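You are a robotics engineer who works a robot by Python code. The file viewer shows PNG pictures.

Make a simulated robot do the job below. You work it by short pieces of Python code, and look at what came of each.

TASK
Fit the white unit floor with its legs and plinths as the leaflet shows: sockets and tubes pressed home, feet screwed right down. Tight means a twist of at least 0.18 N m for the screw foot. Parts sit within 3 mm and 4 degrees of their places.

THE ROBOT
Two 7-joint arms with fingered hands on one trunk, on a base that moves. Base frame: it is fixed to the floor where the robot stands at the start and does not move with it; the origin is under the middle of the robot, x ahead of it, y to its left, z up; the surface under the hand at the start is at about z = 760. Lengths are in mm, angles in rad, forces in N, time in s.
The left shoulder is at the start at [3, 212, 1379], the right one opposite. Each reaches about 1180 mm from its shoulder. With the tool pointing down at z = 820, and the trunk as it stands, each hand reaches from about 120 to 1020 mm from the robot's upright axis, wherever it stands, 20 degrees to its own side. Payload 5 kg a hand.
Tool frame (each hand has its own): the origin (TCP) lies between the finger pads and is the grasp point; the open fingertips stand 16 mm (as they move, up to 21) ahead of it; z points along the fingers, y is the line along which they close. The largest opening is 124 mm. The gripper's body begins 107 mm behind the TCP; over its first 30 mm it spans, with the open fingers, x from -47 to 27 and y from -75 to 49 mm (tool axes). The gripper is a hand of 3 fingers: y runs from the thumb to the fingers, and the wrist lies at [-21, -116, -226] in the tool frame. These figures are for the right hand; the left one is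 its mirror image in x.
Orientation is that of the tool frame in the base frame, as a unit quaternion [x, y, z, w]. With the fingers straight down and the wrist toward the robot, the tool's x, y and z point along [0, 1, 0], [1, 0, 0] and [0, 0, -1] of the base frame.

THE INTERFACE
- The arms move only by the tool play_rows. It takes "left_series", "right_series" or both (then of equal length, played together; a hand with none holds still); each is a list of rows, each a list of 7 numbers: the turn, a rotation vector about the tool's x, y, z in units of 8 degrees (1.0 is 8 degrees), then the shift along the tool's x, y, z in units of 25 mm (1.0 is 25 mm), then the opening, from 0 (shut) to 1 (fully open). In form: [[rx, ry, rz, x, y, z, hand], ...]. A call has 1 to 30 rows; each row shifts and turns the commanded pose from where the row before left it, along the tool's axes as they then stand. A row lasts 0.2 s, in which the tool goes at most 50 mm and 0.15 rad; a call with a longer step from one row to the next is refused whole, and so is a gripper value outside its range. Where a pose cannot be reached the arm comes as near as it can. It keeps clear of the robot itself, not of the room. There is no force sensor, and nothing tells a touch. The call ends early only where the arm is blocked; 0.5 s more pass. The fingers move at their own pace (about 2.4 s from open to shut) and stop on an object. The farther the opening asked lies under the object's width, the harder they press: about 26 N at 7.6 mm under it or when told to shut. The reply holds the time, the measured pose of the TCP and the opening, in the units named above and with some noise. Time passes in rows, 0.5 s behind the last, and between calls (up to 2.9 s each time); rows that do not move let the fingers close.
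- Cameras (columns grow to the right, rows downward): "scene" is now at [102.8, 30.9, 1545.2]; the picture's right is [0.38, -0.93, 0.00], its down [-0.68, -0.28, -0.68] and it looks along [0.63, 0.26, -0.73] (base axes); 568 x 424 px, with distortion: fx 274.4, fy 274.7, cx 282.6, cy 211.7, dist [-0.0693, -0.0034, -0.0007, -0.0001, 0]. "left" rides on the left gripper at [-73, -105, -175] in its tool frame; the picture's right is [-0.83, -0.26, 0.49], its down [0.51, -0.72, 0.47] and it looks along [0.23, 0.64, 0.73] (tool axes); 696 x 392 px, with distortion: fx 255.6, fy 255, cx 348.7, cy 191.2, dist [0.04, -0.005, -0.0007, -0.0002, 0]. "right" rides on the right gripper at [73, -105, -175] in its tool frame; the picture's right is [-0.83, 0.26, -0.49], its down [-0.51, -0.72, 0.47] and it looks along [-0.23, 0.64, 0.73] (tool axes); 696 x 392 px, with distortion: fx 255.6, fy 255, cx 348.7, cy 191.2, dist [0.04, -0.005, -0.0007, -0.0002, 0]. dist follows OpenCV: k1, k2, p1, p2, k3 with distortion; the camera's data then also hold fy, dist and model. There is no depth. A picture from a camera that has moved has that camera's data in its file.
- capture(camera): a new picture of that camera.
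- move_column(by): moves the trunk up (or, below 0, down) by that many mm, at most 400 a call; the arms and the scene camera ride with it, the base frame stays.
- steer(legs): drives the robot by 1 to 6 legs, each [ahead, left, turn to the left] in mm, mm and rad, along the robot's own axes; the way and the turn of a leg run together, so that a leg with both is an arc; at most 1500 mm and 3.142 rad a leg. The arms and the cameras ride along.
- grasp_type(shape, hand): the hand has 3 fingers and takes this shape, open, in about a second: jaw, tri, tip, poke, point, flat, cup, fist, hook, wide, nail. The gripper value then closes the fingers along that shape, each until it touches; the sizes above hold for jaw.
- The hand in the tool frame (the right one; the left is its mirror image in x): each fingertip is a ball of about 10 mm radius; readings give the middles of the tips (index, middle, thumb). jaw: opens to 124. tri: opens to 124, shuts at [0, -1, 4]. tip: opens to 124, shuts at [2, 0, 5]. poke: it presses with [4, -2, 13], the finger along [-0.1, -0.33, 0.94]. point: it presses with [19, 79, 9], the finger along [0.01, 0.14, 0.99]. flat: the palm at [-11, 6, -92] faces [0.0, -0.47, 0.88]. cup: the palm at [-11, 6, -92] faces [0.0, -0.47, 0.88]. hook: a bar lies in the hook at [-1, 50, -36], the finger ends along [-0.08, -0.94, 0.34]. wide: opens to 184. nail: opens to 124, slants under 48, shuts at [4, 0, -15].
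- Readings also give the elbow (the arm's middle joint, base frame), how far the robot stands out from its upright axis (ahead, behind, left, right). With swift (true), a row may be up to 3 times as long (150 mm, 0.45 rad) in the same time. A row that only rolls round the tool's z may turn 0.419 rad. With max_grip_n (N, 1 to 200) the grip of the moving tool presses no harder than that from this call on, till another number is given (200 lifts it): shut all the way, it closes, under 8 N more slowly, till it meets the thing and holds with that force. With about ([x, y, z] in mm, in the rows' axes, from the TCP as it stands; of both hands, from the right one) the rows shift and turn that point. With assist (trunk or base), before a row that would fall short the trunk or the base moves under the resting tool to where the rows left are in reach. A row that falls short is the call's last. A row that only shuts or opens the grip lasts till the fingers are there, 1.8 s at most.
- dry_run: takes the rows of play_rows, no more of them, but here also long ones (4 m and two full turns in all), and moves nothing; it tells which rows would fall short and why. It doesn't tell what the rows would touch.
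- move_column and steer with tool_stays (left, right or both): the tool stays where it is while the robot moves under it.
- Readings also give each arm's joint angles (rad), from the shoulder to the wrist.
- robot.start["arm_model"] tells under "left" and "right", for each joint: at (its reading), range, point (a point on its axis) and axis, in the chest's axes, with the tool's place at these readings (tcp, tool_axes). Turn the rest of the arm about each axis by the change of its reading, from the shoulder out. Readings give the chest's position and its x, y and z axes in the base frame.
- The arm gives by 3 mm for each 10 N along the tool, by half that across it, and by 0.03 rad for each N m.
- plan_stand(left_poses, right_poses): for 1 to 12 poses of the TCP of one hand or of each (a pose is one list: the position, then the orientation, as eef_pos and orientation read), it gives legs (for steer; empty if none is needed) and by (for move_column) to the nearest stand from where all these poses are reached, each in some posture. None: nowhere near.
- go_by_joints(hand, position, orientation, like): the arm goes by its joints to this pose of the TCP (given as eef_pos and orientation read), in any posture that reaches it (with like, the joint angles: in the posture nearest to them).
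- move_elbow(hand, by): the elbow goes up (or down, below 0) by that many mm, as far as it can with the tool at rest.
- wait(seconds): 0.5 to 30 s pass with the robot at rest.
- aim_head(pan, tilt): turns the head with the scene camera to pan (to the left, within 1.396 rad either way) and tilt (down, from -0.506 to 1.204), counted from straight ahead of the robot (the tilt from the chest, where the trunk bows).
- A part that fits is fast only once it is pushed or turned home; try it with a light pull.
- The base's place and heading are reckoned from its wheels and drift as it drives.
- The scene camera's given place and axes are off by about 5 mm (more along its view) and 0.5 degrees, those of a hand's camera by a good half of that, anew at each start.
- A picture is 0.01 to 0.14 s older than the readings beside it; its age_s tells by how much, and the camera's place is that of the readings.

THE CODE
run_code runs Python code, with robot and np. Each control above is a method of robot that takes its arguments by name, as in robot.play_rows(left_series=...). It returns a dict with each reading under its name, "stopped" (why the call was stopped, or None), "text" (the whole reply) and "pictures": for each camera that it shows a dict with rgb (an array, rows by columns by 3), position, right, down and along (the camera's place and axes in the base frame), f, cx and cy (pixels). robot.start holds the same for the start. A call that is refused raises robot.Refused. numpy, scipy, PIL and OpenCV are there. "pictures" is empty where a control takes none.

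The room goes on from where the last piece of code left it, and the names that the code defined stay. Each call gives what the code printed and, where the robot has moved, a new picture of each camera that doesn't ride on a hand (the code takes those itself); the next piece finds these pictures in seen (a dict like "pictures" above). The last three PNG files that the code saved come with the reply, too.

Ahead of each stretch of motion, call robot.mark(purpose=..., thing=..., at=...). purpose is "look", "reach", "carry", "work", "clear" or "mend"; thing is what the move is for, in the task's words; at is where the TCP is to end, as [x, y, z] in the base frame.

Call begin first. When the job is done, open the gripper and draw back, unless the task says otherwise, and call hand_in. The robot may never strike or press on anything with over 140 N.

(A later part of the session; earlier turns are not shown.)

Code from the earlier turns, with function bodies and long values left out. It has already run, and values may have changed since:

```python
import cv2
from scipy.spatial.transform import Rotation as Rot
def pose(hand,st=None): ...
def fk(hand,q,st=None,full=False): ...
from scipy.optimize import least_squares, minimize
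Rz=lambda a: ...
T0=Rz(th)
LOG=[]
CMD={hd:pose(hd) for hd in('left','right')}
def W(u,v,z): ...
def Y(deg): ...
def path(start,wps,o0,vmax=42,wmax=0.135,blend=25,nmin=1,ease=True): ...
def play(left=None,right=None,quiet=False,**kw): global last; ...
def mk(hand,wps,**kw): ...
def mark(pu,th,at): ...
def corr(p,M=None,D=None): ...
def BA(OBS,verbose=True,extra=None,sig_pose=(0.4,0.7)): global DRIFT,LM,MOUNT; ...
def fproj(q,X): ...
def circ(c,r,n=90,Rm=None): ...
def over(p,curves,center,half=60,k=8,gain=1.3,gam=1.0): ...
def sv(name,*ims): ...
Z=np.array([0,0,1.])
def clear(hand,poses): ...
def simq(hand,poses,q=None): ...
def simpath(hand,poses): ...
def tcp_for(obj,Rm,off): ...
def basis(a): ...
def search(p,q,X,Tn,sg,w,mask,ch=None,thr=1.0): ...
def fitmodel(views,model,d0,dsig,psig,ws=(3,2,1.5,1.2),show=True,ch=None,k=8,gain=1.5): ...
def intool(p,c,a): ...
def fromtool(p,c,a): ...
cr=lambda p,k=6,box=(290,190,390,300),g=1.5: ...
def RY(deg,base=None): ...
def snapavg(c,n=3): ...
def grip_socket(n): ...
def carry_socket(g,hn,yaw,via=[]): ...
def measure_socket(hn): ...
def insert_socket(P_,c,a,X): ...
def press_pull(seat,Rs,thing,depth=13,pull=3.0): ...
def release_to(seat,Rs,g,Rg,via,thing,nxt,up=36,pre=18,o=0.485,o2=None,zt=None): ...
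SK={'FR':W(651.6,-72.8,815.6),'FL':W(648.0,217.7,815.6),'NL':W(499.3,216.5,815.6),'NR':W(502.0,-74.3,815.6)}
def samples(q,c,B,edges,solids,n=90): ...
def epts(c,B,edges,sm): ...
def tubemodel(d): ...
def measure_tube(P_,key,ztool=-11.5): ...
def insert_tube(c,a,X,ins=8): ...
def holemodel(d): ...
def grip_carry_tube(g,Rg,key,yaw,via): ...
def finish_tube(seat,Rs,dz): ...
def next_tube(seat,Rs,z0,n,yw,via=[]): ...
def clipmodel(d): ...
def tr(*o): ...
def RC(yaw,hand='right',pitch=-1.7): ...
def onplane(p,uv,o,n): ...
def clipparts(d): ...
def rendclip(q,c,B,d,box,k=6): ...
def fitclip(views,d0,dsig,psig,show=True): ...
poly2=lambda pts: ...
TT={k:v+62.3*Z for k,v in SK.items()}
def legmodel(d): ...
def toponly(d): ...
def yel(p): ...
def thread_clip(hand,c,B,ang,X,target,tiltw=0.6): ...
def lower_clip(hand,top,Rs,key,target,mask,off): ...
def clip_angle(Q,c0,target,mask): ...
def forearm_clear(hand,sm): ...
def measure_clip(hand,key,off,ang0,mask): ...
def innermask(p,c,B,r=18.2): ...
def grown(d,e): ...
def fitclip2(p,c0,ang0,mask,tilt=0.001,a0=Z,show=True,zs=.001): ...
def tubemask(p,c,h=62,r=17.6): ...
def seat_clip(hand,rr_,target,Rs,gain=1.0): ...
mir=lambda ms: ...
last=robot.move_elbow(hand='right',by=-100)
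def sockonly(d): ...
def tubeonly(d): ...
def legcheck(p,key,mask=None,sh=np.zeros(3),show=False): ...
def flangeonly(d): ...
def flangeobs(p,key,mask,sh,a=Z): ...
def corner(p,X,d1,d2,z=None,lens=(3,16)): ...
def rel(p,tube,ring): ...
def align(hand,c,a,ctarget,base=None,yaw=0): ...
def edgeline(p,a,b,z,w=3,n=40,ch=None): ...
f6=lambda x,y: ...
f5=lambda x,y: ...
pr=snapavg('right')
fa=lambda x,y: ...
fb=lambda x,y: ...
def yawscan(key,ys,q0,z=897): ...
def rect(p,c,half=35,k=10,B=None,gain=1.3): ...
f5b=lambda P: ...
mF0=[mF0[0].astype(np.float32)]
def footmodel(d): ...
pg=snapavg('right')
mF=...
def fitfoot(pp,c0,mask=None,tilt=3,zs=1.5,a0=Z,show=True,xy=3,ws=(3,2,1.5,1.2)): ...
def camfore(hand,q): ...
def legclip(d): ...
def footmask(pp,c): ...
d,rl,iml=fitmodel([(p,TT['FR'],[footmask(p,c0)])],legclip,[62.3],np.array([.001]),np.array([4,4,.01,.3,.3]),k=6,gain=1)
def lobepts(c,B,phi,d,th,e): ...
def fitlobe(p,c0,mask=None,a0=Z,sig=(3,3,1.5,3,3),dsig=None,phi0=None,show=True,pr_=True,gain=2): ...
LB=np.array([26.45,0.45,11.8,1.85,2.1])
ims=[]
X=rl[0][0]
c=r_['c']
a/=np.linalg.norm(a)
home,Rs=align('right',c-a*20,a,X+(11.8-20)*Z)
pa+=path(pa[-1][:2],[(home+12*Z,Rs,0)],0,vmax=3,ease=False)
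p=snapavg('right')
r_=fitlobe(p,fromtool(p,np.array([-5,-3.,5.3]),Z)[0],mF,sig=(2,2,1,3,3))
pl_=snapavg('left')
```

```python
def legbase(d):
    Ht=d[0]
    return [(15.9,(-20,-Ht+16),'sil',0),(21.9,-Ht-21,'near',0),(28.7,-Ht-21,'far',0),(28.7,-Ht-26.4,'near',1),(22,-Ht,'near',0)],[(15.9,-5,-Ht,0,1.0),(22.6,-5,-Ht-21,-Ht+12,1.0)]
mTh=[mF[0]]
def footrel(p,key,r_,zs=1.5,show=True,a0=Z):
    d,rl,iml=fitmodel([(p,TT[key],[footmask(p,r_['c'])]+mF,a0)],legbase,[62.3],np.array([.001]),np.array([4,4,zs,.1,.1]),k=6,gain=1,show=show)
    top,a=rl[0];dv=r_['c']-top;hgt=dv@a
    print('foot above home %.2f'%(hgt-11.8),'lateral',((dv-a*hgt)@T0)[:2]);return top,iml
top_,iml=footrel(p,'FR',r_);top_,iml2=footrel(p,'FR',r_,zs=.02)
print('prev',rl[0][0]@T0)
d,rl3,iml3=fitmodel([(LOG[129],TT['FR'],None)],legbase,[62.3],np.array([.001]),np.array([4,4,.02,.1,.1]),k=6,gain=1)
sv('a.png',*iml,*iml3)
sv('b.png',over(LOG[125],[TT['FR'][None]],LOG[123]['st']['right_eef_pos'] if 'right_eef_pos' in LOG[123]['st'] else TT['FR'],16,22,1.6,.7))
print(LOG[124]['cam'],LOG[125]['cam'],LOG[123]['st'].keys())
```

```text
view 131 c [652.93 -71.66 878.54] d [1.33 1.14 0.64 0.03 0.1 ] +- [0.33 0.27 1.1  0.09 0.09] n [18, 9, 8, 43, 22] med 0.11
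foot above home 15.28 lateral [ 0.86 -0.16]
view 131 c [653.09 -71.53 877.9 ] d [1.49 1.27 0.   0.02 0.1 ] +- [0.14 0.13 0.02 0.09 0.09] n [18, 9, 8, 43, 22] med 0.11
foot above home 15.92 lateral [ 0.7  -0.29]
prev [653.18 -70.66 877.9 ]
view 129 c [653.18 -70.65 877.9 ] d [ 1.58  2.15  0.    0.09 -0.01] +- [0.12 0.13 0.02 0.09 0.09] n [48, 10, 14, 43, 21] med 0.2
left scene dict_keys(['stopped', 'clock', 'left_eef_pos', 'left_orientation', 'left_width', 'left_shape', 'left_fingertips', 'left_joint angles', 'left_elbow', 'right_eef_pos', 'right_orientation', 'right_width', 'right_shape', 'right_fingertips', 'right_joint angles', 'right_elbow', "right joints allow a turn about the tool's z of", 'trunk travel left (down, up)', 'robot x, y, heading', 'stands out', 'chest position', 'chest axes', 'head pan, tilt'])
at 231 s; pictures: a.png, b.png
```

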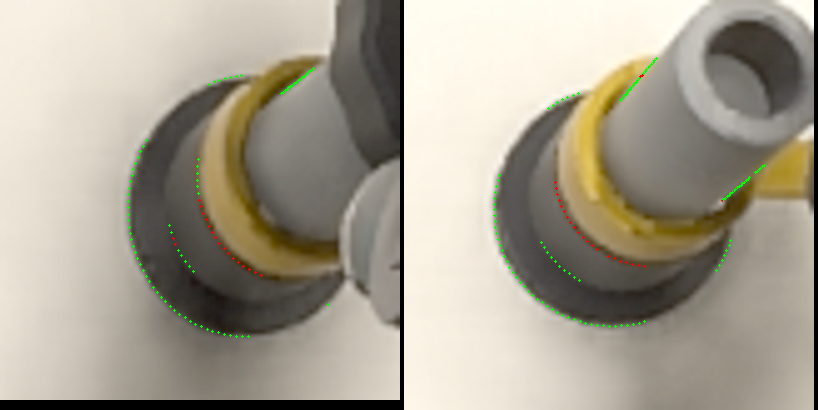

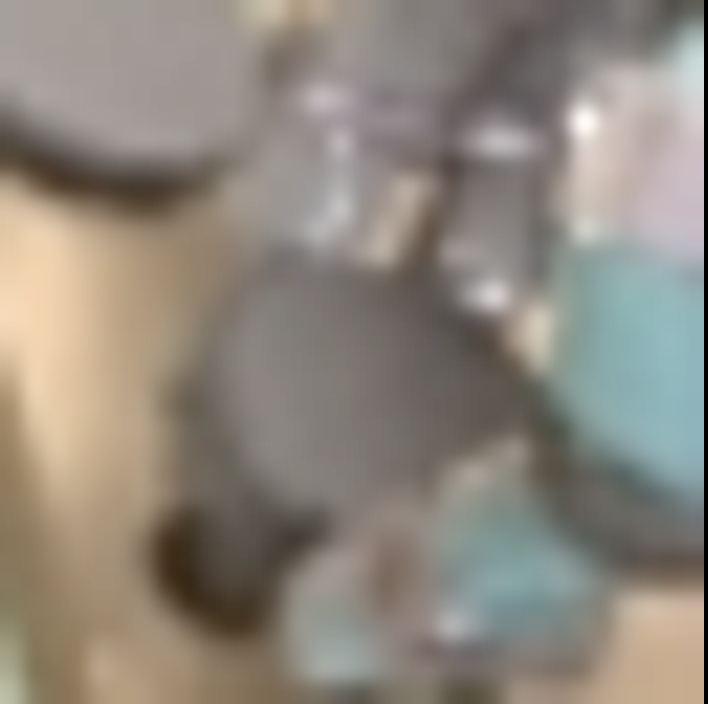

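```python
def yawof(Rm): y=Rm[:,1]@T0;return np.degrees(np.arctan2(y[1],y[0]))
def arc(start,ax,deg,dz=0,o=0,o1=None,step=8.3,dxy=np.zeros(3)):
    p0,R0=start;n=int(np.ceil(abs(deg)/step+.5));v=np.ones(n)
    if n>3: v[0]=v[-1]=.75
    f=np.cumsum(v)/v.sum();ax=np.r_[ax[:2],0]
    return [(ax+Rz(np.radians(deg*t))@(p0-ax)+dz*t*Z+dxy*min(1,3*t),Rz(np.radians(deg*t))@R0,o if o1 is None else o+(o1-o)*t) for t in f]
print(last["right joints allow a turn about the tool's z of"])
ax=CMD['right'][0]+CMD['right'][1]@np.array([-5.1,-3.05,5.1])
pa=arc(CMD['right'],ax,-70-yawof(CMD['right'][1]),0,dxy=T0@np.array([-.5,.2,0]))
sm=simpath('right',pa);print(len(pa),forearm_clear('right',sm).min())
ax=ax+T0@np.array([-.5,.2,0])
mark("work","screw foot",pa[-1][0])
play(right=pa)
p=snapavg('right');print(last['right_fingertips'])
r_=fitlobe(p,fromtool(p,np.array([-5,-3.,5.3]),Z)[0],mF,sig=(2,2,1,3,3))
top_,iml=footrel(p,'FR',r_)
pl_=snapavg('left')
sv('a.png',cr(p,5,(220,180,400,330),1.3),over(pl_,[TT['FR'][None]],TT['FR']+15*Z,30,11,1.6,.7))
```

```text
[3.316, -2.793]
sim: elbow v -337.0 -75.0 z 925.0 1046.0 end elbow [220. -75. 926.] q [ 0.37  0.13 -0.21  1.92 -0.51 -1.97  1.17] err 0.0 stand 81.0
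18 97.0
right t 235.1 tcp [659.24 -73.29 909.7 ] err [ 0.52 -0.91  2.73] rot [-0.07 -0.05  0.05] w 42.2 
   elbow [221.66 -82.88 928.7 ] q [0.37, 0.157, -0.229, 1.925, -0.487, -1.984, 1.185] chest [28.2, 196.7, 1380.8]  
[[8.5, 26.9, 5.3], [-15.7, 27.6, 4.3], [0.4, -38.3, 3.5]]
view 133 c [652.16 -74.12 904.57] tilt [ 1.08 -0.34] +- [0.07 0.47 0.79 0.48 0.39] n 104 115 | tool [-5.73 -2.72  4.29] [0.84 1.44] phase world 20.2 tool 0.1 
view 133 c [652.31 -74.53 877.39] d [ 0.71 -1.73 -0.51  0.11  0.07] +- [0.15 0.43 1.08 0.09 0.1 ] n [16, 10, 5, 42, 22] med 0.2
foot above home 15.38 lateral [-0.2   0.37]
at 235 s; pictures: scene, a.png
```

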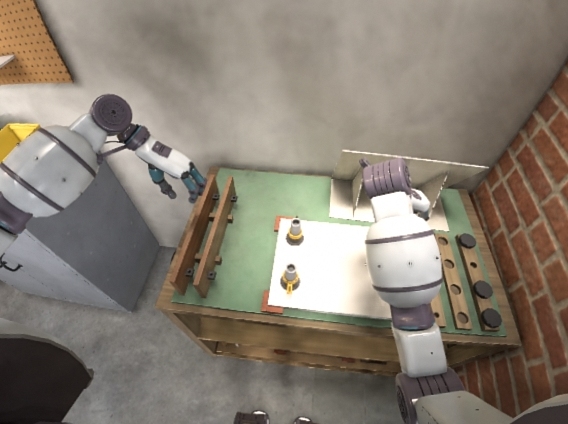

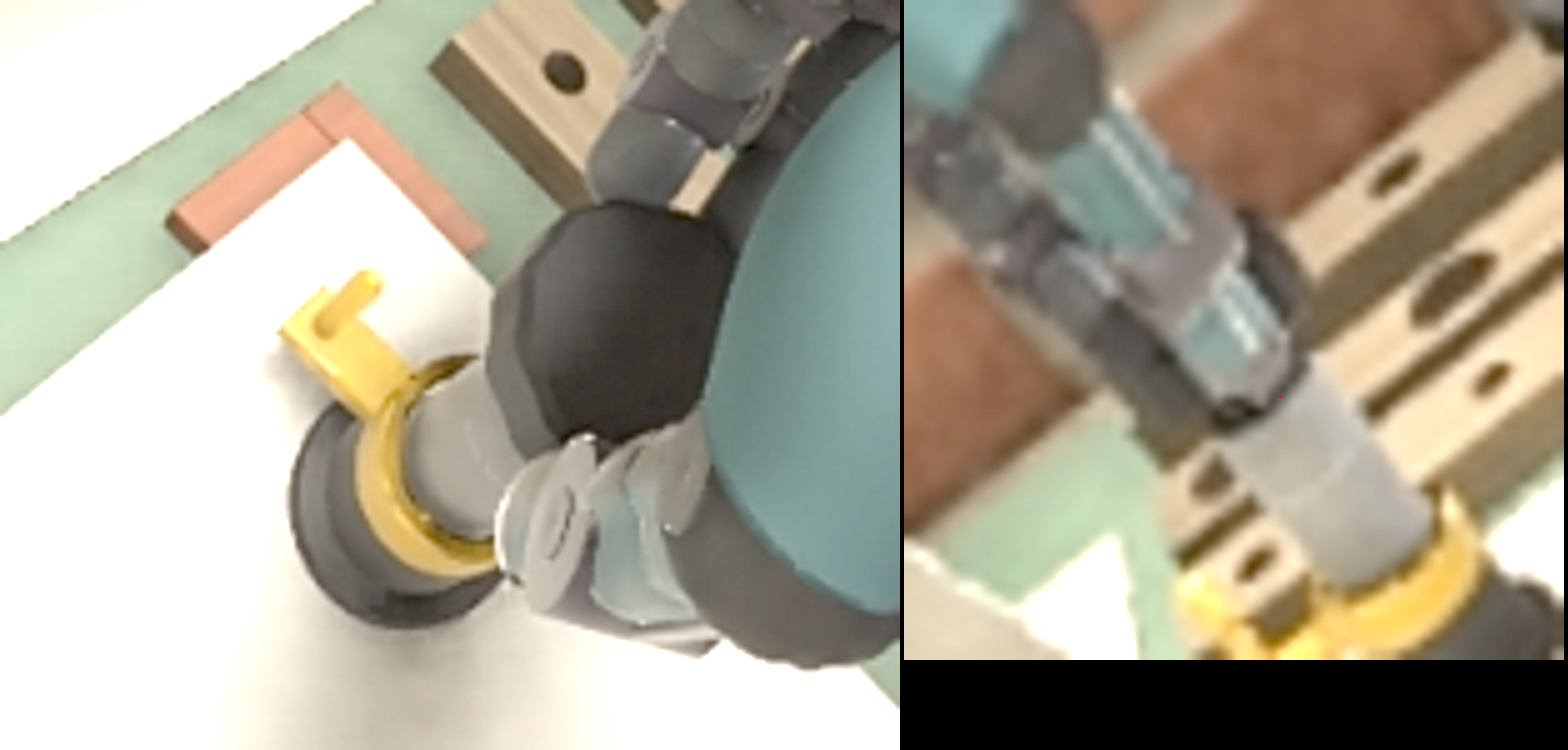

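```python
P124=LOG[124];cF=W(619.6,-354.6,837.5)
ims=[]
for L in(0,):
    ims.append(over(P124,[cF[None]],cF-14*Z,14,24,2.0,.7))
ims.append(over(P124,[np.vstack([circ(cF,26.5,40),circ(cF-11.8*Z,26.5,40)]),circ(cF-(11.8+16)*Z,9,24),circ(cF-(11.8+22)*Z,9,24),circ(W(621.5,-353.3,792.5),10,24)],cF-14*Z,14,24,2.0,.7))
sv('a.png',*ims)
for L in LOG[:40]: print(L['id'],L['cam'],L['st']['clock'],(np.array(L['position'])@T0).round(),end=' | ')
```

```text
0 scene 5.4 [ 170.  201. 1539.] | 1 left 5.4 [ 609.  557. 1217.] | 2 right 5.4 [ 628.   26. 1260.] | 3 right 9.5 [ 940.  -70. 1265.] | 4 right 9.5 [ 940.  -70. 1265.] | 5 right 9.5 [ 940.  -70. 1265.] | 6 right 9.5 [ 940.  -70. 1265.] | 7 right 9.5 [ 940.  -70. 1265.] | 8 right 9.5 [ 940.  -70. 1265.] | 9 right 9.5 [ 940.  -70. 1265.] | 10 right 9.5 [ 940.  -70. 1265.] | 11 right 9.5 [ 940.  -70. 1265.] | 12 right 9.5 [ 940.  -70. 1265.] | 13 right 9.5 [ 940.  -70. 1265.] | 14 right 9.5 [ 940.  -70. 1265.] | 15 right 9.5 [ 940.  -70. 1265.] | 16 right 9.5 [ 940.  -70. 1265.] | 17 right 9.5 [ 940.  -70. 1265.] | 18 right 9.5 [ 940.  -70. 1265.] | 19 scene 9.5 [ 171.  203. 1539.] | 20 right 17.7 [ 479.  -85. 1139.] | 21 right 19.4 [ 513. -120. 1012.] | 22 right 22.1 [ 512. -121.  988.] | 23 right 24.0 [ 546.  -36. 1015.] | 24 right 24.0 [ 546.  -36. 1015.] | 25 right 26.3 [537.   6. 986.] | 26 right 26.3 [537.   6. 986.] | 27 right 26.3 [537.   6. 986.] | 28 right 26.3 [537.   6. 986.] | 29 right 26.3 [537.   6. 986.] | 30 right 27.8 [535.   7. 977.] | 31 right 28.5 [535.   8. 975.] | 32 right 29.8 [537.   8. 981.] | 33 right 30.6 [536.   7. 983.] | 34 right 32.3 [535.   7. 980.] | 35 right 34.4 [ 589. -117. 1000.] | 36 right 40.2 [ 527.  215. 1011.] | 37 right 43.5 [507. 255. 973.] | 38 right 44.8 [510. 254. 978.] | 39 right 46.6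 [508. 253. 976.] |
at 235 s; pictures: a.png
```

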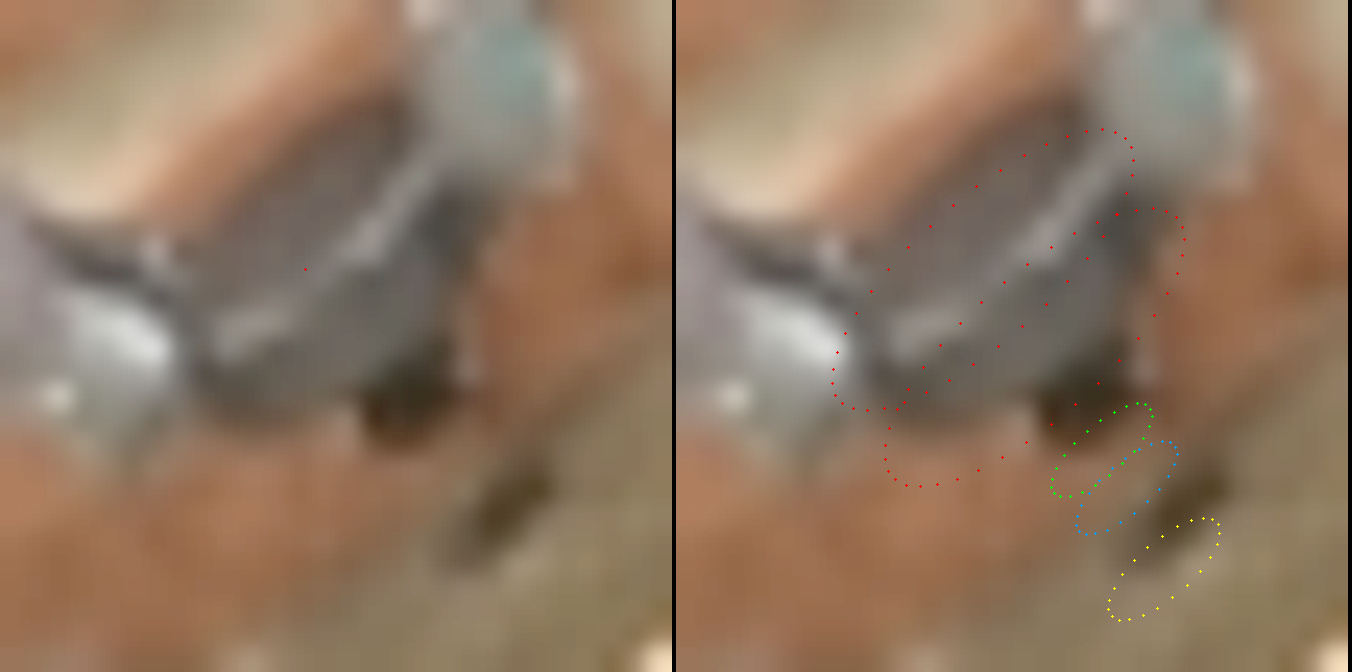

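```python
pp=dict(LOG[3]);pp['rgb']=np.mean([L['rgb'] for L in LOG[3:19]],0).round().astype(np.uint8)
sv('a.png',cr(pp,2,(0,0,696,392),1.0))
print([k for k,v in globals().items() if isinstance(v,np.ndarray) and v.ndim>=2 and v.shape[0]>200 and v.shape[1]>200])
```

```text
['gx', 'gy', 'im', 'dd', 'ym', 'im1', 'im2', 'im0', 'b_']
at 235 s; pictures: a.png
```

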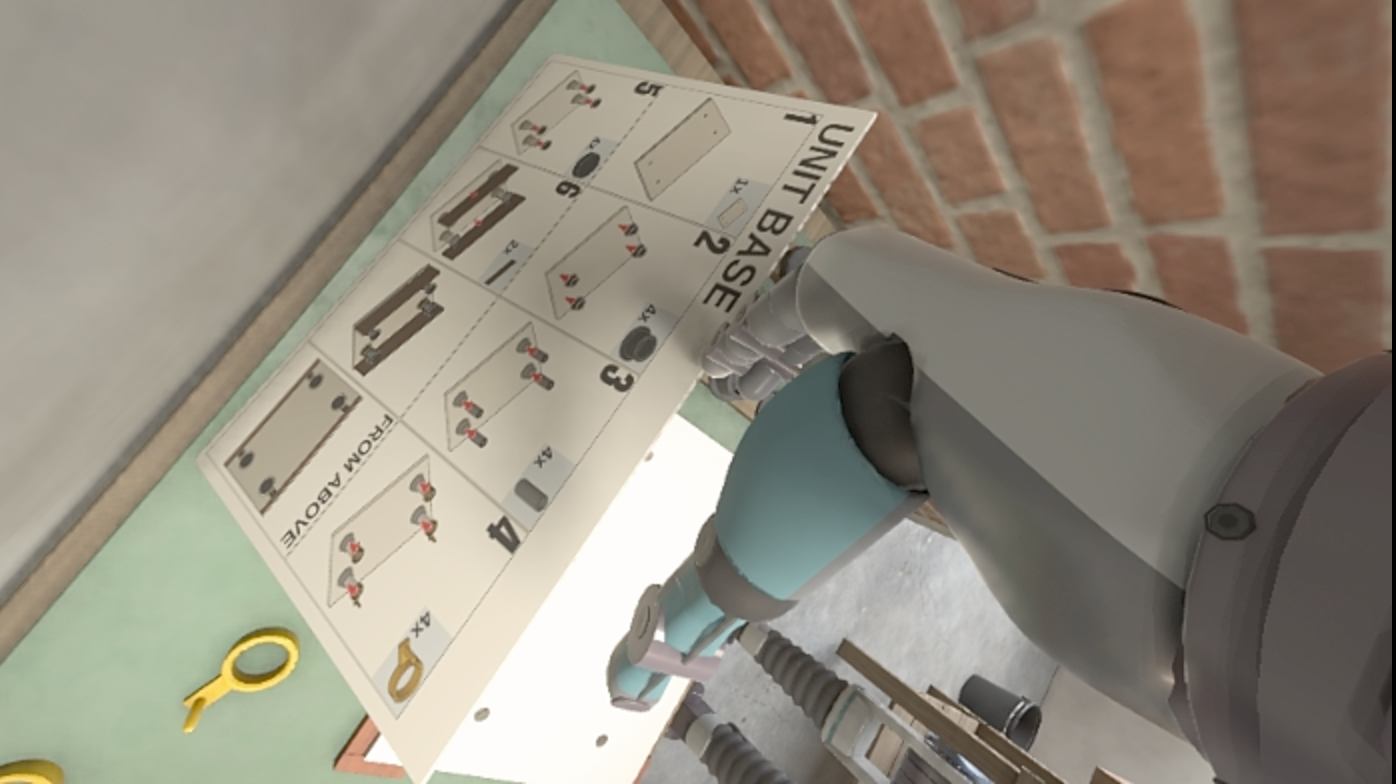

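```python
pb=p;rb=r_;P0,R0=CMD['right']
play(right=[(P0+2.8*Z,R0,0),(P0+5.4*Z,R0,0)])
p=snapavg('right');print(last['right_fingertips'])
r_=fitlobe(p,fromtool(p,np.array([-5.5,-2.8,4.8]),Z)[0],mF,sig=(2,2,1,3,3))
top_,iml=footrel(p,'FR',r_)
def flow(pa_,pb_,box):
    x0,y0,x1,y1=box;A_=np.sqrt(pa_['rgb'].astype(np.float32).mean(2));B_=np.sqrt(pb_['rgb'].astype(np.float32).mean(2))
    M=np.float32([[1,0,x0],[0,1,y0]]);cc_,M=cv2.findTransformECC(A_[y0:y1,x0:x1],B_,M,cv2.MOTION_TRANSLATION,(3,100,1e-6),None,1);return (M[:,2]-[x0,y0]).round(2)
print('foot px',flow(pb,p,(321,232,340,262)),'flange px',flow(pb,p,(272,270,300,310)),'per mm up: flange',(fproj(corr(p),SK['FR']-27*Z)-fproj(corr(p),SK['FR']-26*Z)),'foot',fproj(corr(p),r_['c']-Z)-fproj(corr(p),r_['c']))
sv('a.png',cr(pb,6,(260,200,380,320),1.3),cr(p,6,(260,200,380,320),1.3))
```

```text
right t 235.8 tcp [658.9  -73.65 910.7 ] err [ 0.18 -1.28 -1.67] rot [ 0.12  0.32 -0.06] w 41.9 
   elbow [223.35 -86.78 928.6 ] q [0.374, 0.157, -0.229, 1.925, -0.489, -1.991, 1.182] chest [29.1, 196.9, 1381.2]  
[[8.5, 26.9, 5.3], [-15.7, 27.6, 4.3], [0.4, -38.3, 3.5]]
view 135 c [652.54 -72.73 906.15] tilt [ 1.38 -0.05] +- [0.07 0.46 0.76 0.47 0.34] n 107 117 | tool [-5.57 -3.07  4.39] [0.95 1.17] phase world 20.0 tool 30.0 
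view 135 c [652.36 -73.85 877.65] d [ 0.76 -1.05 -0.25  0.11  0.05] +- [0.15 0.42 1.05 0.09 0.1 ] n [16, 11, 4, 42, 23] med 0.19
foot above home 16.70 lateral [0.13 1.09]
foot px [-0.38  0.15] flange px [-0.37 -0.05] per mm up: flange [[-0.32  0.19]] foot [[-0.6   0.36]]
at 236 s; pictures: scene, a.png
```

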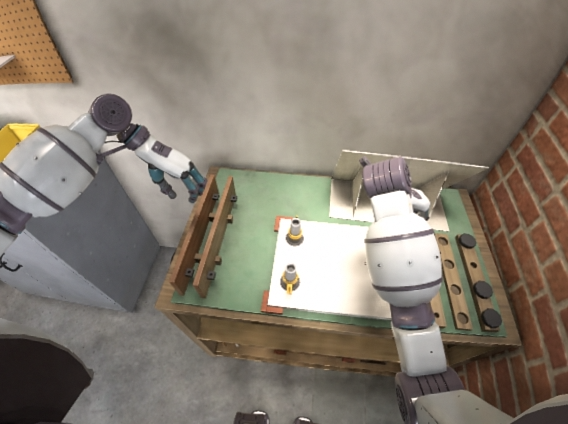

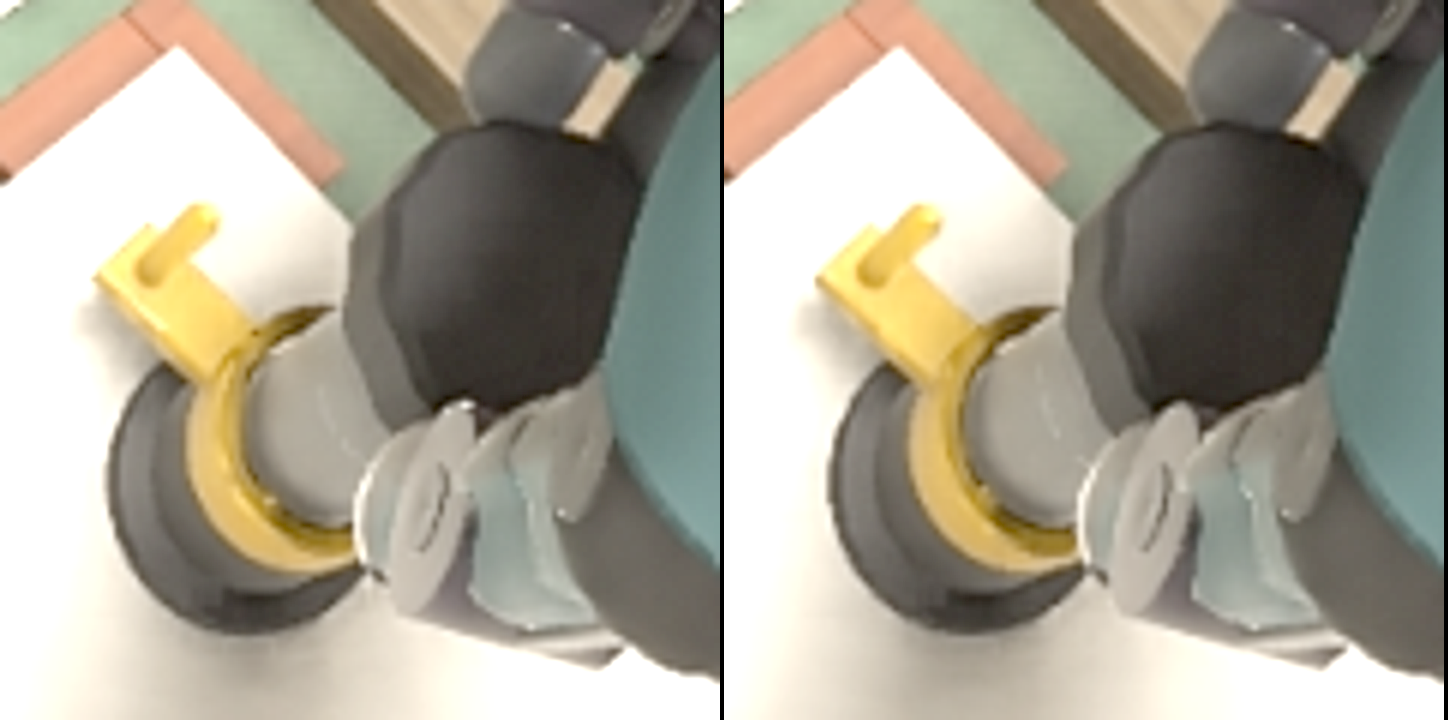

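```python
pb2=p
play(right=[(P0+7.9*Z,R0,0)]*2)
p=snapavg('right');print(last['right_fingertips'])
r_=fitlobe(p,fromtool(p,np.array([-5.5,-2.8,4.8]),Z)[0],mF,sig=(2,2,1,3,3))
top_,iml=footrel(p,'FR',r_)
for b_ in(pb,pb2): print('foot px',flow(b_,p,(321,232,340,262)),'flange px',flow(b_,p,(272,270,300,310)),'bracket',flow(b_,p,(270,190,300,215)))
sv('a.png',cr(pb,6,(260,200,380,320),1.3),cr(p,6,(260,200,380,320),1.3))
```

```text
right t 236.6 tcp [659.69 -71.93 911.  ] err [ 0.97  0.45 -3.87] rot [ 0.27 -0.01 -0.06] w 41.3 
   elbow [225.51 -80.78 929.7 ] q [0.375, 0.155, -0.227, 1.925, -0.487, -1.993, 1.18] chest [29.2, 196.9, 1381.3]  
[[7.6, 26.9, 4.8], [-15.7, 27.6, 4.3], [1.6, -37.9, 4.8]]
view 136 c [653.49 -72.47 907.8 ] tilt [ 1.86 -0.37] +- [0.06 0.47 0.78 0.47 0.32] n 108 115 | tool [-5.55 -3.71  4.67] [1.55 1.41] phase world 20.2 tool 0.3 
view 136 c [653.09 -74.84 877.72] d [ 1.49 -2.04 -0.18  0.09  0.07] +- [0.16 0.42 1.06 0.09 0.1 ] n [14, 9, 5, 42, 22] med 0.2
foot above home 18.28 lateral [0.35 2.33]
foot px [-0.82  1.36] flange px [ 0.42 -0.05] bracket [0.27 0.34]
foot px [-0.46  1.18] flange px [0.73 0.  ] bracket [0.65 0.39]
at 237 s; pictures: scene, a.png
```

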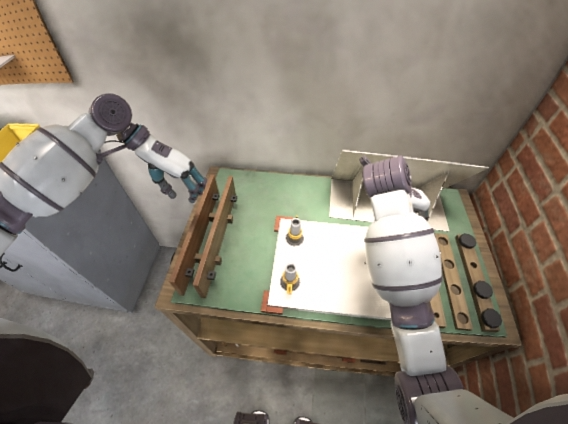

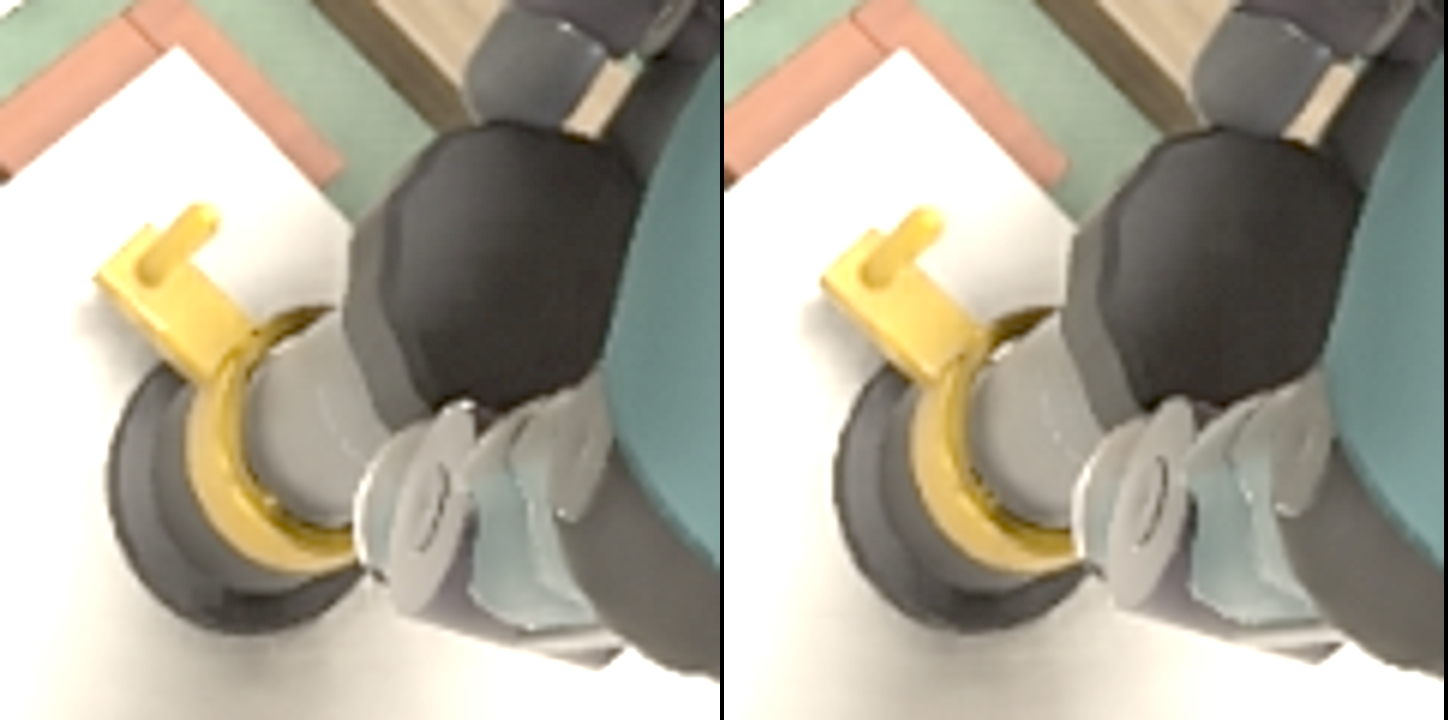

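```python
print(last['text'])
print(robot.dry_run(right_series=[[0,0,0,0,0,-.2,0]]*4)['text'][:900])
for L in(LOG[129],LOG[131],LOG[133],LOG[135],LOG[136]):
    q=np.array(L['st']['right_joint angles']);print(L['id'],q,(fk('right',q)[0]@T0),np.array(L['st']['right_eef_pos'])@T0,L['cmd'][0]@T0,L['st']['chest position'])
```

```text
clock: 236.6
left_eef_pos: [559.7, 592.2, 987.1]
left_orientation: [0.998, 0.063, 0.001, -0.002]
left_width: 37.1
left_shape: jaw
left_fingertips: [[-8.2, 27.3, 5.5], [14.9, 28.8, 4.6], [-0.9, -30.1, 4.5]]
left_joint angles: [0.611, 0.981, -0.469, 1.761, 1.656, -1.464, -1.108]
left_elbow: [140.8, 813.8, 1147.7]
right_eef_pos: [663.6, -0.4, 911.0]
right_orientation: [0.974, 0.226, 0.001, 0.004]
right_width: 41.3
right_shape: jaw
right_fingertips: [[7.6, 26.9, 4.8], [-15.7, 27.6, 4.3], [1.6, -37.9, 4.8]]
right_joint angles: [0.375, 0.155, -0.227, 1.925, -0.487, -1.993, 1.18]
right_elbow: [232.9, -56.0, 929.7]
right joints allow a turn about the tool's z of: [0.873, -5.061]
trunk travel left (down, up): [-563.0, 0.0]
robot x, y, heading: [46.3, 202.7, 0.113]
stands out: [638.0, 260.0, 694.0, 349.0]
chest position: [29.2, 196.9, 1381.3]
chest axes: [[0.9871, 0.1099, -0.1163], [-0.1106, 0.9939, 0.0003], [0.1156, 0.0126, 0.9932]]
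head pan, tilt: [0.122, 0.902]
every row is in reach
right fingertips at the last pose, as now bent (base frame): [[683.0, -22.0, 929.0], [662.0, -34.0, 929.0], [648.0, 33.0, 929.0]]
129 [ 0.49  0.76 -0.32  1.72  1.34 -1.36 -0.83] [677.38 -99.14 925.25] [675.97 -98.94 923.  ] [674.74 -98.28 923.6 ] [29.7, 197.4, 1381.7]
131 [ 0.45  0.76 -0.34  1.79  1.29 -1.33 -0.77] [652.72 -69.01 910.52] [651.13 -67.38 910.1 ] [649.79 -66.84 906.97] [28.3, 197.0, 1380.4]
133 [ 0.37  0.16 -0.23  1.93 -0.49 -1.98  1.19] [660.39 -73.57 908.58] [659.24 -73.29 909.7 ] [658.72 -72.37 906.97] [28.2, 196.7, 1380.8]
135 [ 0.37  0.16 -0.23  1.93 -0.49 -1.99  1.18] [660.44 -74.06 910.68] [658.9  -73.65 910.7 ] [658.72 -72.37 912.37] [29.1, 196.9, 1381.2]
136 [ 0.38  0.15 -0.23  1.93 -0.49 -1.99  1.18] [660.39 -73.34 910.97] [659.69 -71.93 911.  ] [658.72 -72.37 914.87] [29.2, 196.9, 1381.3]
at 237 s; pictures: scene
```

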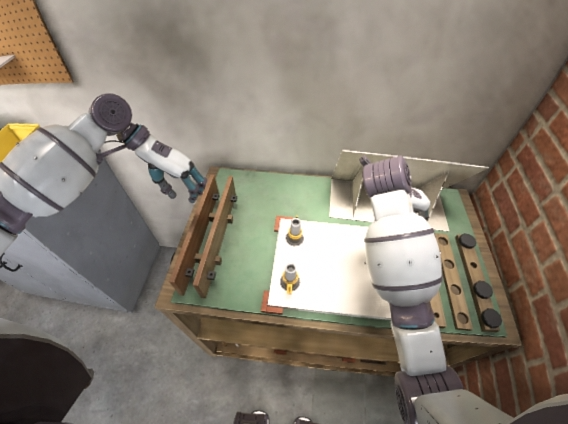

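```python
import time
AX={'FR':W(652.6,-71.8,0)}
GO=np.array([-5.1,-3.0,0.])
def footpose(key,yaw,zc): Rm=Y(yaw);return tcp_for(np.r_[AX[key][:2],zc],Rm,GO),Rm
play(right=[(P0+3.6*Z,R0,0),(P0+3.6*Z,R0,.56)],quiet=True)
zc=905.3
pa=arc(CMD['right'],AX['FR'],138,0,o=.56,step=16)
tg=footpose('FR',68,zc);n=len(pa)
dp=tg[0]-pa[-1][0];dr=Rot.from_matrix(pa[-1][1].T@tg[1]).as_rotvec()
pa=[(a+dp*(i+1)/n,b@Rot.from_rotvec(dr*(i+1)/n).as_matrix(),o) for i,(a,b,o) in enumerate(pa)]
sm=simpath('right',pa)
play(right=pa,swift=True)
p=snapavg('right');print(last['right_fingertips'])
sv('a.png',cr(p,5,(220,170,400,330),1.3))
```

```text
sim: elbow v -325.0 -108.0 z 928.0 1039.0 end elbow [ 216. -325. 1039.] q [ 0.43  0.72 -0.3   1.8   1.25 -1.37 -0.78] err 0.0 stand 81.0
right t 240.8 tcp [650.11 -68.47 905.  ] err [ 1.11 -1.37 -0.3 ] rot [-0.17 -0.19 -0.06] w 69.7 
   elbow [ 222.04 -341.02 1056.8 ] q [0.454, 0.766, -0.367, 1.794, 1.283, -1.316, -0.763] chest [29.7, 197.6, 1381.0]  
[[9.2, 44.0, 4.8], [-15.7, 44.6, 4.9], [-0.8, -45.5, 3.8]]
at 241 s; pictures: scene, a.png
```

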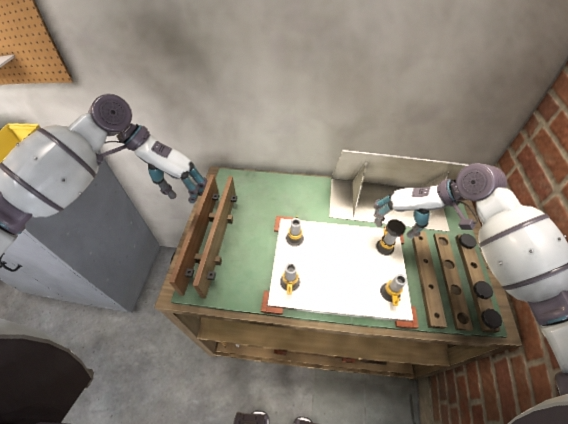

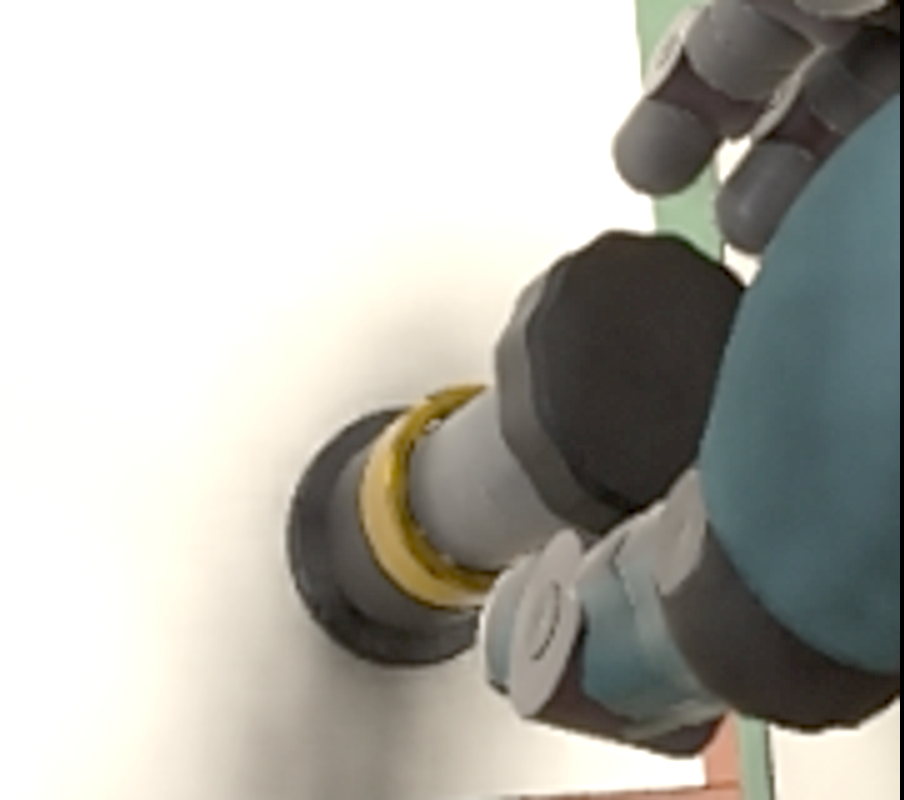

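```python
f5c=lambda P:np.array([(220+(x+.5)/5-.5,170+(y+.5)/5-.5) for x,y in P],np.float32)
mO=[f5c([(476,680),(480,600),(520,560),(570,526),(600,535),(620,515),(690,470),(700,420),(740,290),(712,215),(740,150),(900,20),(900,800),(520,800)])]
def footstate(p,key,zc,mask,a0=Z,show=False,phi0=None):
    import io,contextlib
    with contextlib.redirect_stdout(io.StringIO()):
        c0=np.r_[TT[key][:2],zc]
        d,rl,iml=fitmodel([(p,TT[key],[footmask(p,c0)]+mask,a0)],legbase,[62.3],np.array([.001]),np.array([4,4,.3,.05,.05]),k=6,gain=1,show=show,ws=(4,3,2,1.5,1.2))
        top,a=rl[0];c0=top+a*(zc-TT[key][2])
        r1=fitlobe(p,c0,mask,a0=a,sig=(1.5,1.5,1.5,2,2),show=show,phi0=phi0)
    dv=r1['c']-top;hg=dv@a;lat=dv-a*hg
    ry=r1['c']-corr(p)['position'];ry/=-(ry@a);rh=ry+a      # along the line of sight
    t=-(lat@rh)/(rh@rh);hg2=hg-t;lat2=lat+t*rh
    r1.update(top=top,h=hg2-11.8,lat=lat2,iml=iml,axt=intool(p,top+a*hg2,a)[0])
    print('view %d above home %.2f (free %.2f) side %.2f tilt'%(p['id'],hg2-11.8,hg-11.8,np.linalg.norm(lat2)),np.degrees((r1['a']-a)@T0)[:2],'phase %.1f tool %.1f'%(r1['phw'],r1['pht']),'in tool',r1['axt'])
    return r1
st=footstate(p,'FR',905,mO,show=True);sv('a.png',st['im'],*st['iml'])
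for i in(131,133,135,136): footstate(LOG[i],'FR',905,mF)
```

```text
view 137 above home 17.50 (free 15.32) side 0.06 tilt [0.54 0.92] phase 19.8 tool 12.0 in tool [-3.95 -2.85 -2.36]
view 131 above home 16.67 (free 15.99) side 0.47 tilt [0.55 0.18] phase 7.5 tool 29.6 in tool [-4.41 -3.26  4.28]
view 133 above home 14.78 (free 16.02) side 0.33 tilt [ 1.33 -0.33] phase 20.3 tool 0.3 in tool [-5.71 -2.4   4.4 ]
view 135 above home 14.90 (free 16.06) side 0.05 tilt [1.13 0.03] phase 20.1 tool 0.1 in tool [-6.14 -2.15  5.99]
view 136 above home 14.39 (free 16.14) side 0.02 tilt [ 1.13 -0.2 ] phase 20.5 tool 0.5 in tool [-6.76 -1.65  8.4 ]
at 241 s; pictures: a.png
```

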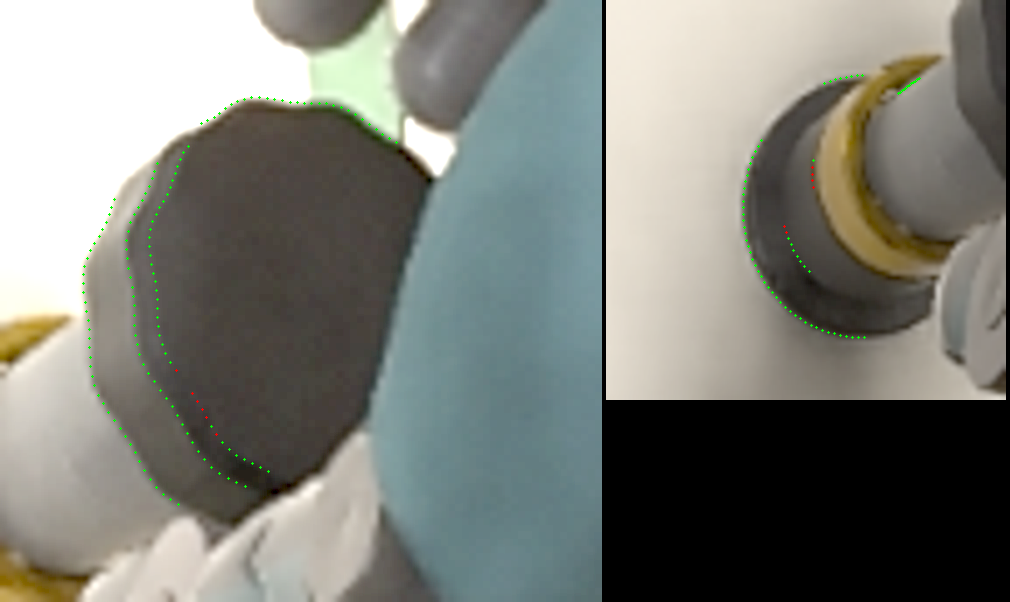

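```python
P0,R0=CMD['right']
play(right=[(P0,R0,0)],max_grip_n=12)
pc=snapavg('right');print(last['right_fingertips'])
s0=footstate(pc,'FR',905,mF)
pa=arc(CMD['right'],AX['FR'],-135,-1.5)
play(right=pa)
p=snapavg('right');print(last['right_fingertips'])
s1=footstate(p,'FR',904,mF,show=True)
print(flow(pc,p,(321,225,345,262)))
sv('a.png',cr(pc,6,(260,200,380,320),1.3),cr(p,6,(260,200,380,320),1.3))
```

```text
right t 242.4 tcp [650.18 -68.68 904.4 ] err [ 1.19 -1.58 -0.9 ] rot [ 0.03  0.11 -0.29] w 44.1 
   elbow [ 218.86 -338.76 1057.9 ] q [0.454, 0.766, -0.365, 1.792, 1.283, -1.318, -0.759] chest [28.7, 197.0, 1381.7]  
[[8.2, 27.9, 5.3], [-16.1, 29.5, 5.0], [-0.1, -36.7, 3.3]]
view 138 above home 16.14 (free 14.87) side 0.24 tilt [0.91 0.37] phase 19.8 tool 12.1 in tool [-4.83 -2.05 -1.19]
right t 246.3 tcp [659.84 -73.35 902.6 ] err [ 1.37 -0.78 -1.2 ] rot [-0.08 -0.24 -0.23] w 42.1 
   elbow [216.92 -97.85 932.4 ] q [0.36, 0.188, -0.241, 1.932, -0.433, -1.962, 1.185] chest [27.8, 198.1, 1381.0]  
[[8.8, 28.7, 5.1], [-16.1, 29.5, 5.0], [1.4, -37.6, 3.4]]
view 139 above home 13.30 (free 13.45) side 1.14 tilt [ 1.18 -0.66] phase 4.2 tool 11.5 in tool [-6.03 -1.88  0.21]
[-0.68 -1.05]
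at 246 s; pictures: scene, a.png
```

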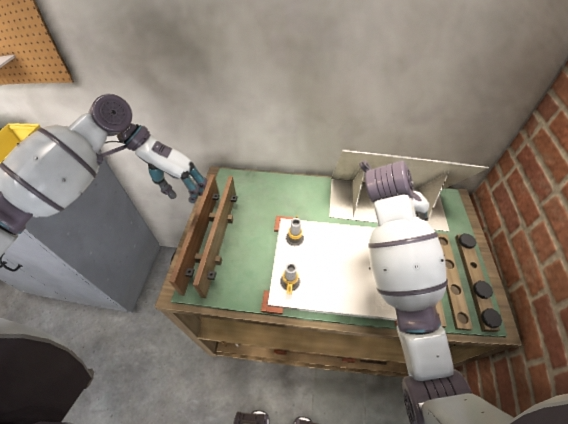

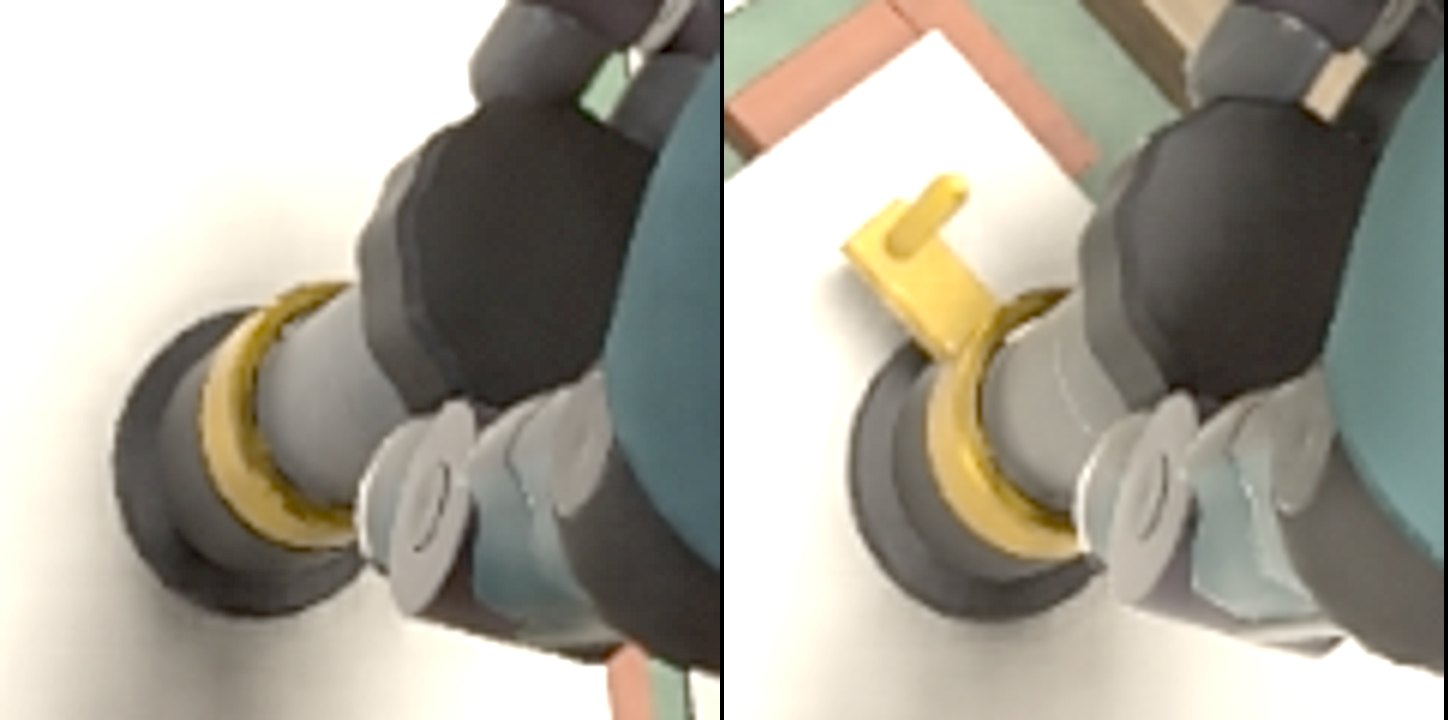

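```python
GO=np.array([-5.2,-2.3,0.]);PITCH=4.0
def cycle(key,zc,y1,y0,a0=Z,grip=12,dz=None,left=None):
    """let go, wind back to y1, grip at height zc, turn clockwise to y0"""
    P0,R0=CMD['right'];pa=[(P0,R0,.56)]
    bk=arc((P0,R0),AX[key],y1-yawof(R0),0,o=.56,step=17);tg=footpose(key,y1,zc);n=len(bk)
    dp=tg[0]-bk[-1][0];dr=Rot.from_matrix(bk[-1][1].T@tg[1]).as_rotvec()
    pa+=[(a+dp*(i+1)/n,b@Rot.from_rotvec(dr*(i+1)/n).as_matrix(),o) for i,(a,b,o) in enumerate(bk)]
    pa+=[(tg[0],tg[1],0)]
    pa+=arc(tg,AX[key],y0-y1,(y0-y1)/360*PITCH if dz is None else dz,step=8.55)
    sm=simq('right',pa);cf=min(camfore('right',r[3:10])[1] for r in sm if r[9]<0)
    assert sm[:,10].max()<1.5 and sm[:,1].min()>-362 and clear('right',pa).min()>25 and cf>72,(sm[:,10].max(),sm[:,1].min(),cf)
    play(right=pa,swift=True,max_grip_n=grip,quiet=True)
    assert not last['stopped']
    p=snapavg('right');e=(pose('right')[0]-CMD['right'][0])@T0
    print('t',last['clock'],'rows',len(pa),'err',e.round(1),'w',last['right_width'],'elbow min v %.0f'%sm[:,1].min(),'chest',last['chest position'])
    return p,footstate(p,key,CMD['right'][0][2],mF,a0=a0)
zc=903.0
for i in range(3):
    p,st=cycle('FR',zc,68,-72);zc-=140/360*PITCH
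sv('a.png',cr(p,6,(260,200,380,320),1.3))
```

```text
t 254.1 rows 28 err [ 1.4 -1.1 -0.7] w 42.5 elbow min v -328 chest [28.5, 197.5, 1381.1]
view 140 above home 13.73 (free 12.91) side 0.80 tilt [ 0.57 -0.71] phase 17.0 tool 28.7 in tool [-6.67 -1.72 -2.76]
t 262.3 rows 28 err [ 0.4 -1.4 -2.4] w 42.8 elbow min v -317 chest [28.4, 197.2, 1381.0]
view 141 above home 12.26 (free 11.59) side 0.68 tilt [-0.72 -0.21] phase 1.2 tool 13.2 in tool [-6.62 -1.46 -1.62]
t 270.3 rows 28 err [-1.2 -0.6 -2.7] w 43.3 elbow min v -319 chest [28.5, 197.0, 1381.0]
view 142 above home 10.62 (free 10.09) side 0.46 tilt [ 0.38 -0.58] phase 11.0 tool 23.1 in tool [-4.47 -1.27 -4.36]
at 270 s; pictures: scene, a.png
```

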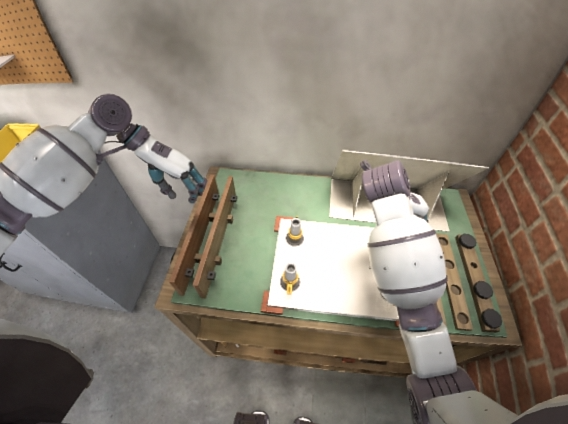

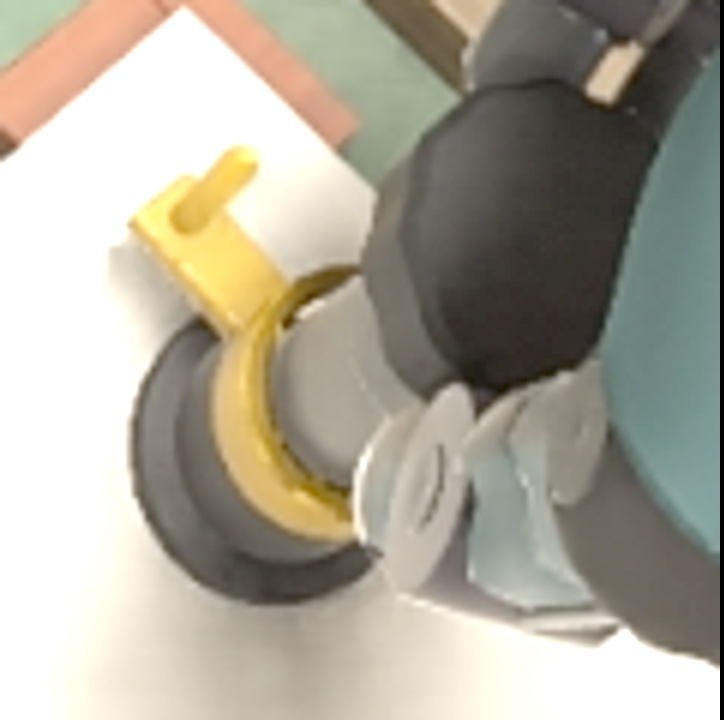

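```python
PITCH=2.8;hE=11.0
print(last['right_joint angles'])
for i in range(4):
    p,st=cycle('FR',889.7+hE+1.0,68,-72);hE-=140/360*PITCH;hE+=.35*(st['h']-hE);print('  est',round(hE,2))
sv('a.png',cr(p,6,(260,200,380,320),1.3))
```

```text
[0.377, 0.206, -0.269, 1.909, -0.417, -2.011, 1.285]
t 278.5 rows 28 err [-1.1 -0.9 -1.6] w 42.7 elbow min v -321 chest [28.3, 197.2, 1381.6]
view 143 above home 13.46 (free 12.53) side 0.85 tilt [ 1.4  -1.29] phase 22.7 tool 4.5 in tool [-5.3  -0.14 -3.93]
  est 11.15
t 287.0 rows 28 err [-1.6 -1.6 -2. ] w 44.1 elbow min v -319 chest [28.2, 197.5, 1381.8]
view 144 above home 8.18 (free 9.70) side 0.44 tilt [ 0.32 -0.24] phase 12.1 tool 24.0 in tool [-4.22 -1.52 -0.06]
  est 9.41
t 294.8 rows 28 err [-3.8 -1.8 -1.5] w 42.7 elbow min v -319 chest [28.9, 198.0, 1381.5]
view 145 above home 10.51 (free 9.57) side 2.36 tilt [-0.12 -1.28] phase 24.6 tool 6.6 in tool [-4.11 -0.84 -4.27]
  est 9.09
t 302.8 rows 28 err [-3.4 -2.2 -2.4] w 41.1 elbow min v -320 chest [28.5, 197.5, 1381.8]
view 146 above home 8.78 (free 8.47) side 1.69 tilt [-1.45 -0.64] phase 18.5 tool 0.2 in tool [-3.64 -1.   -0.91]
  est 8.27
at 303 s; pictures: scene, a.png
```

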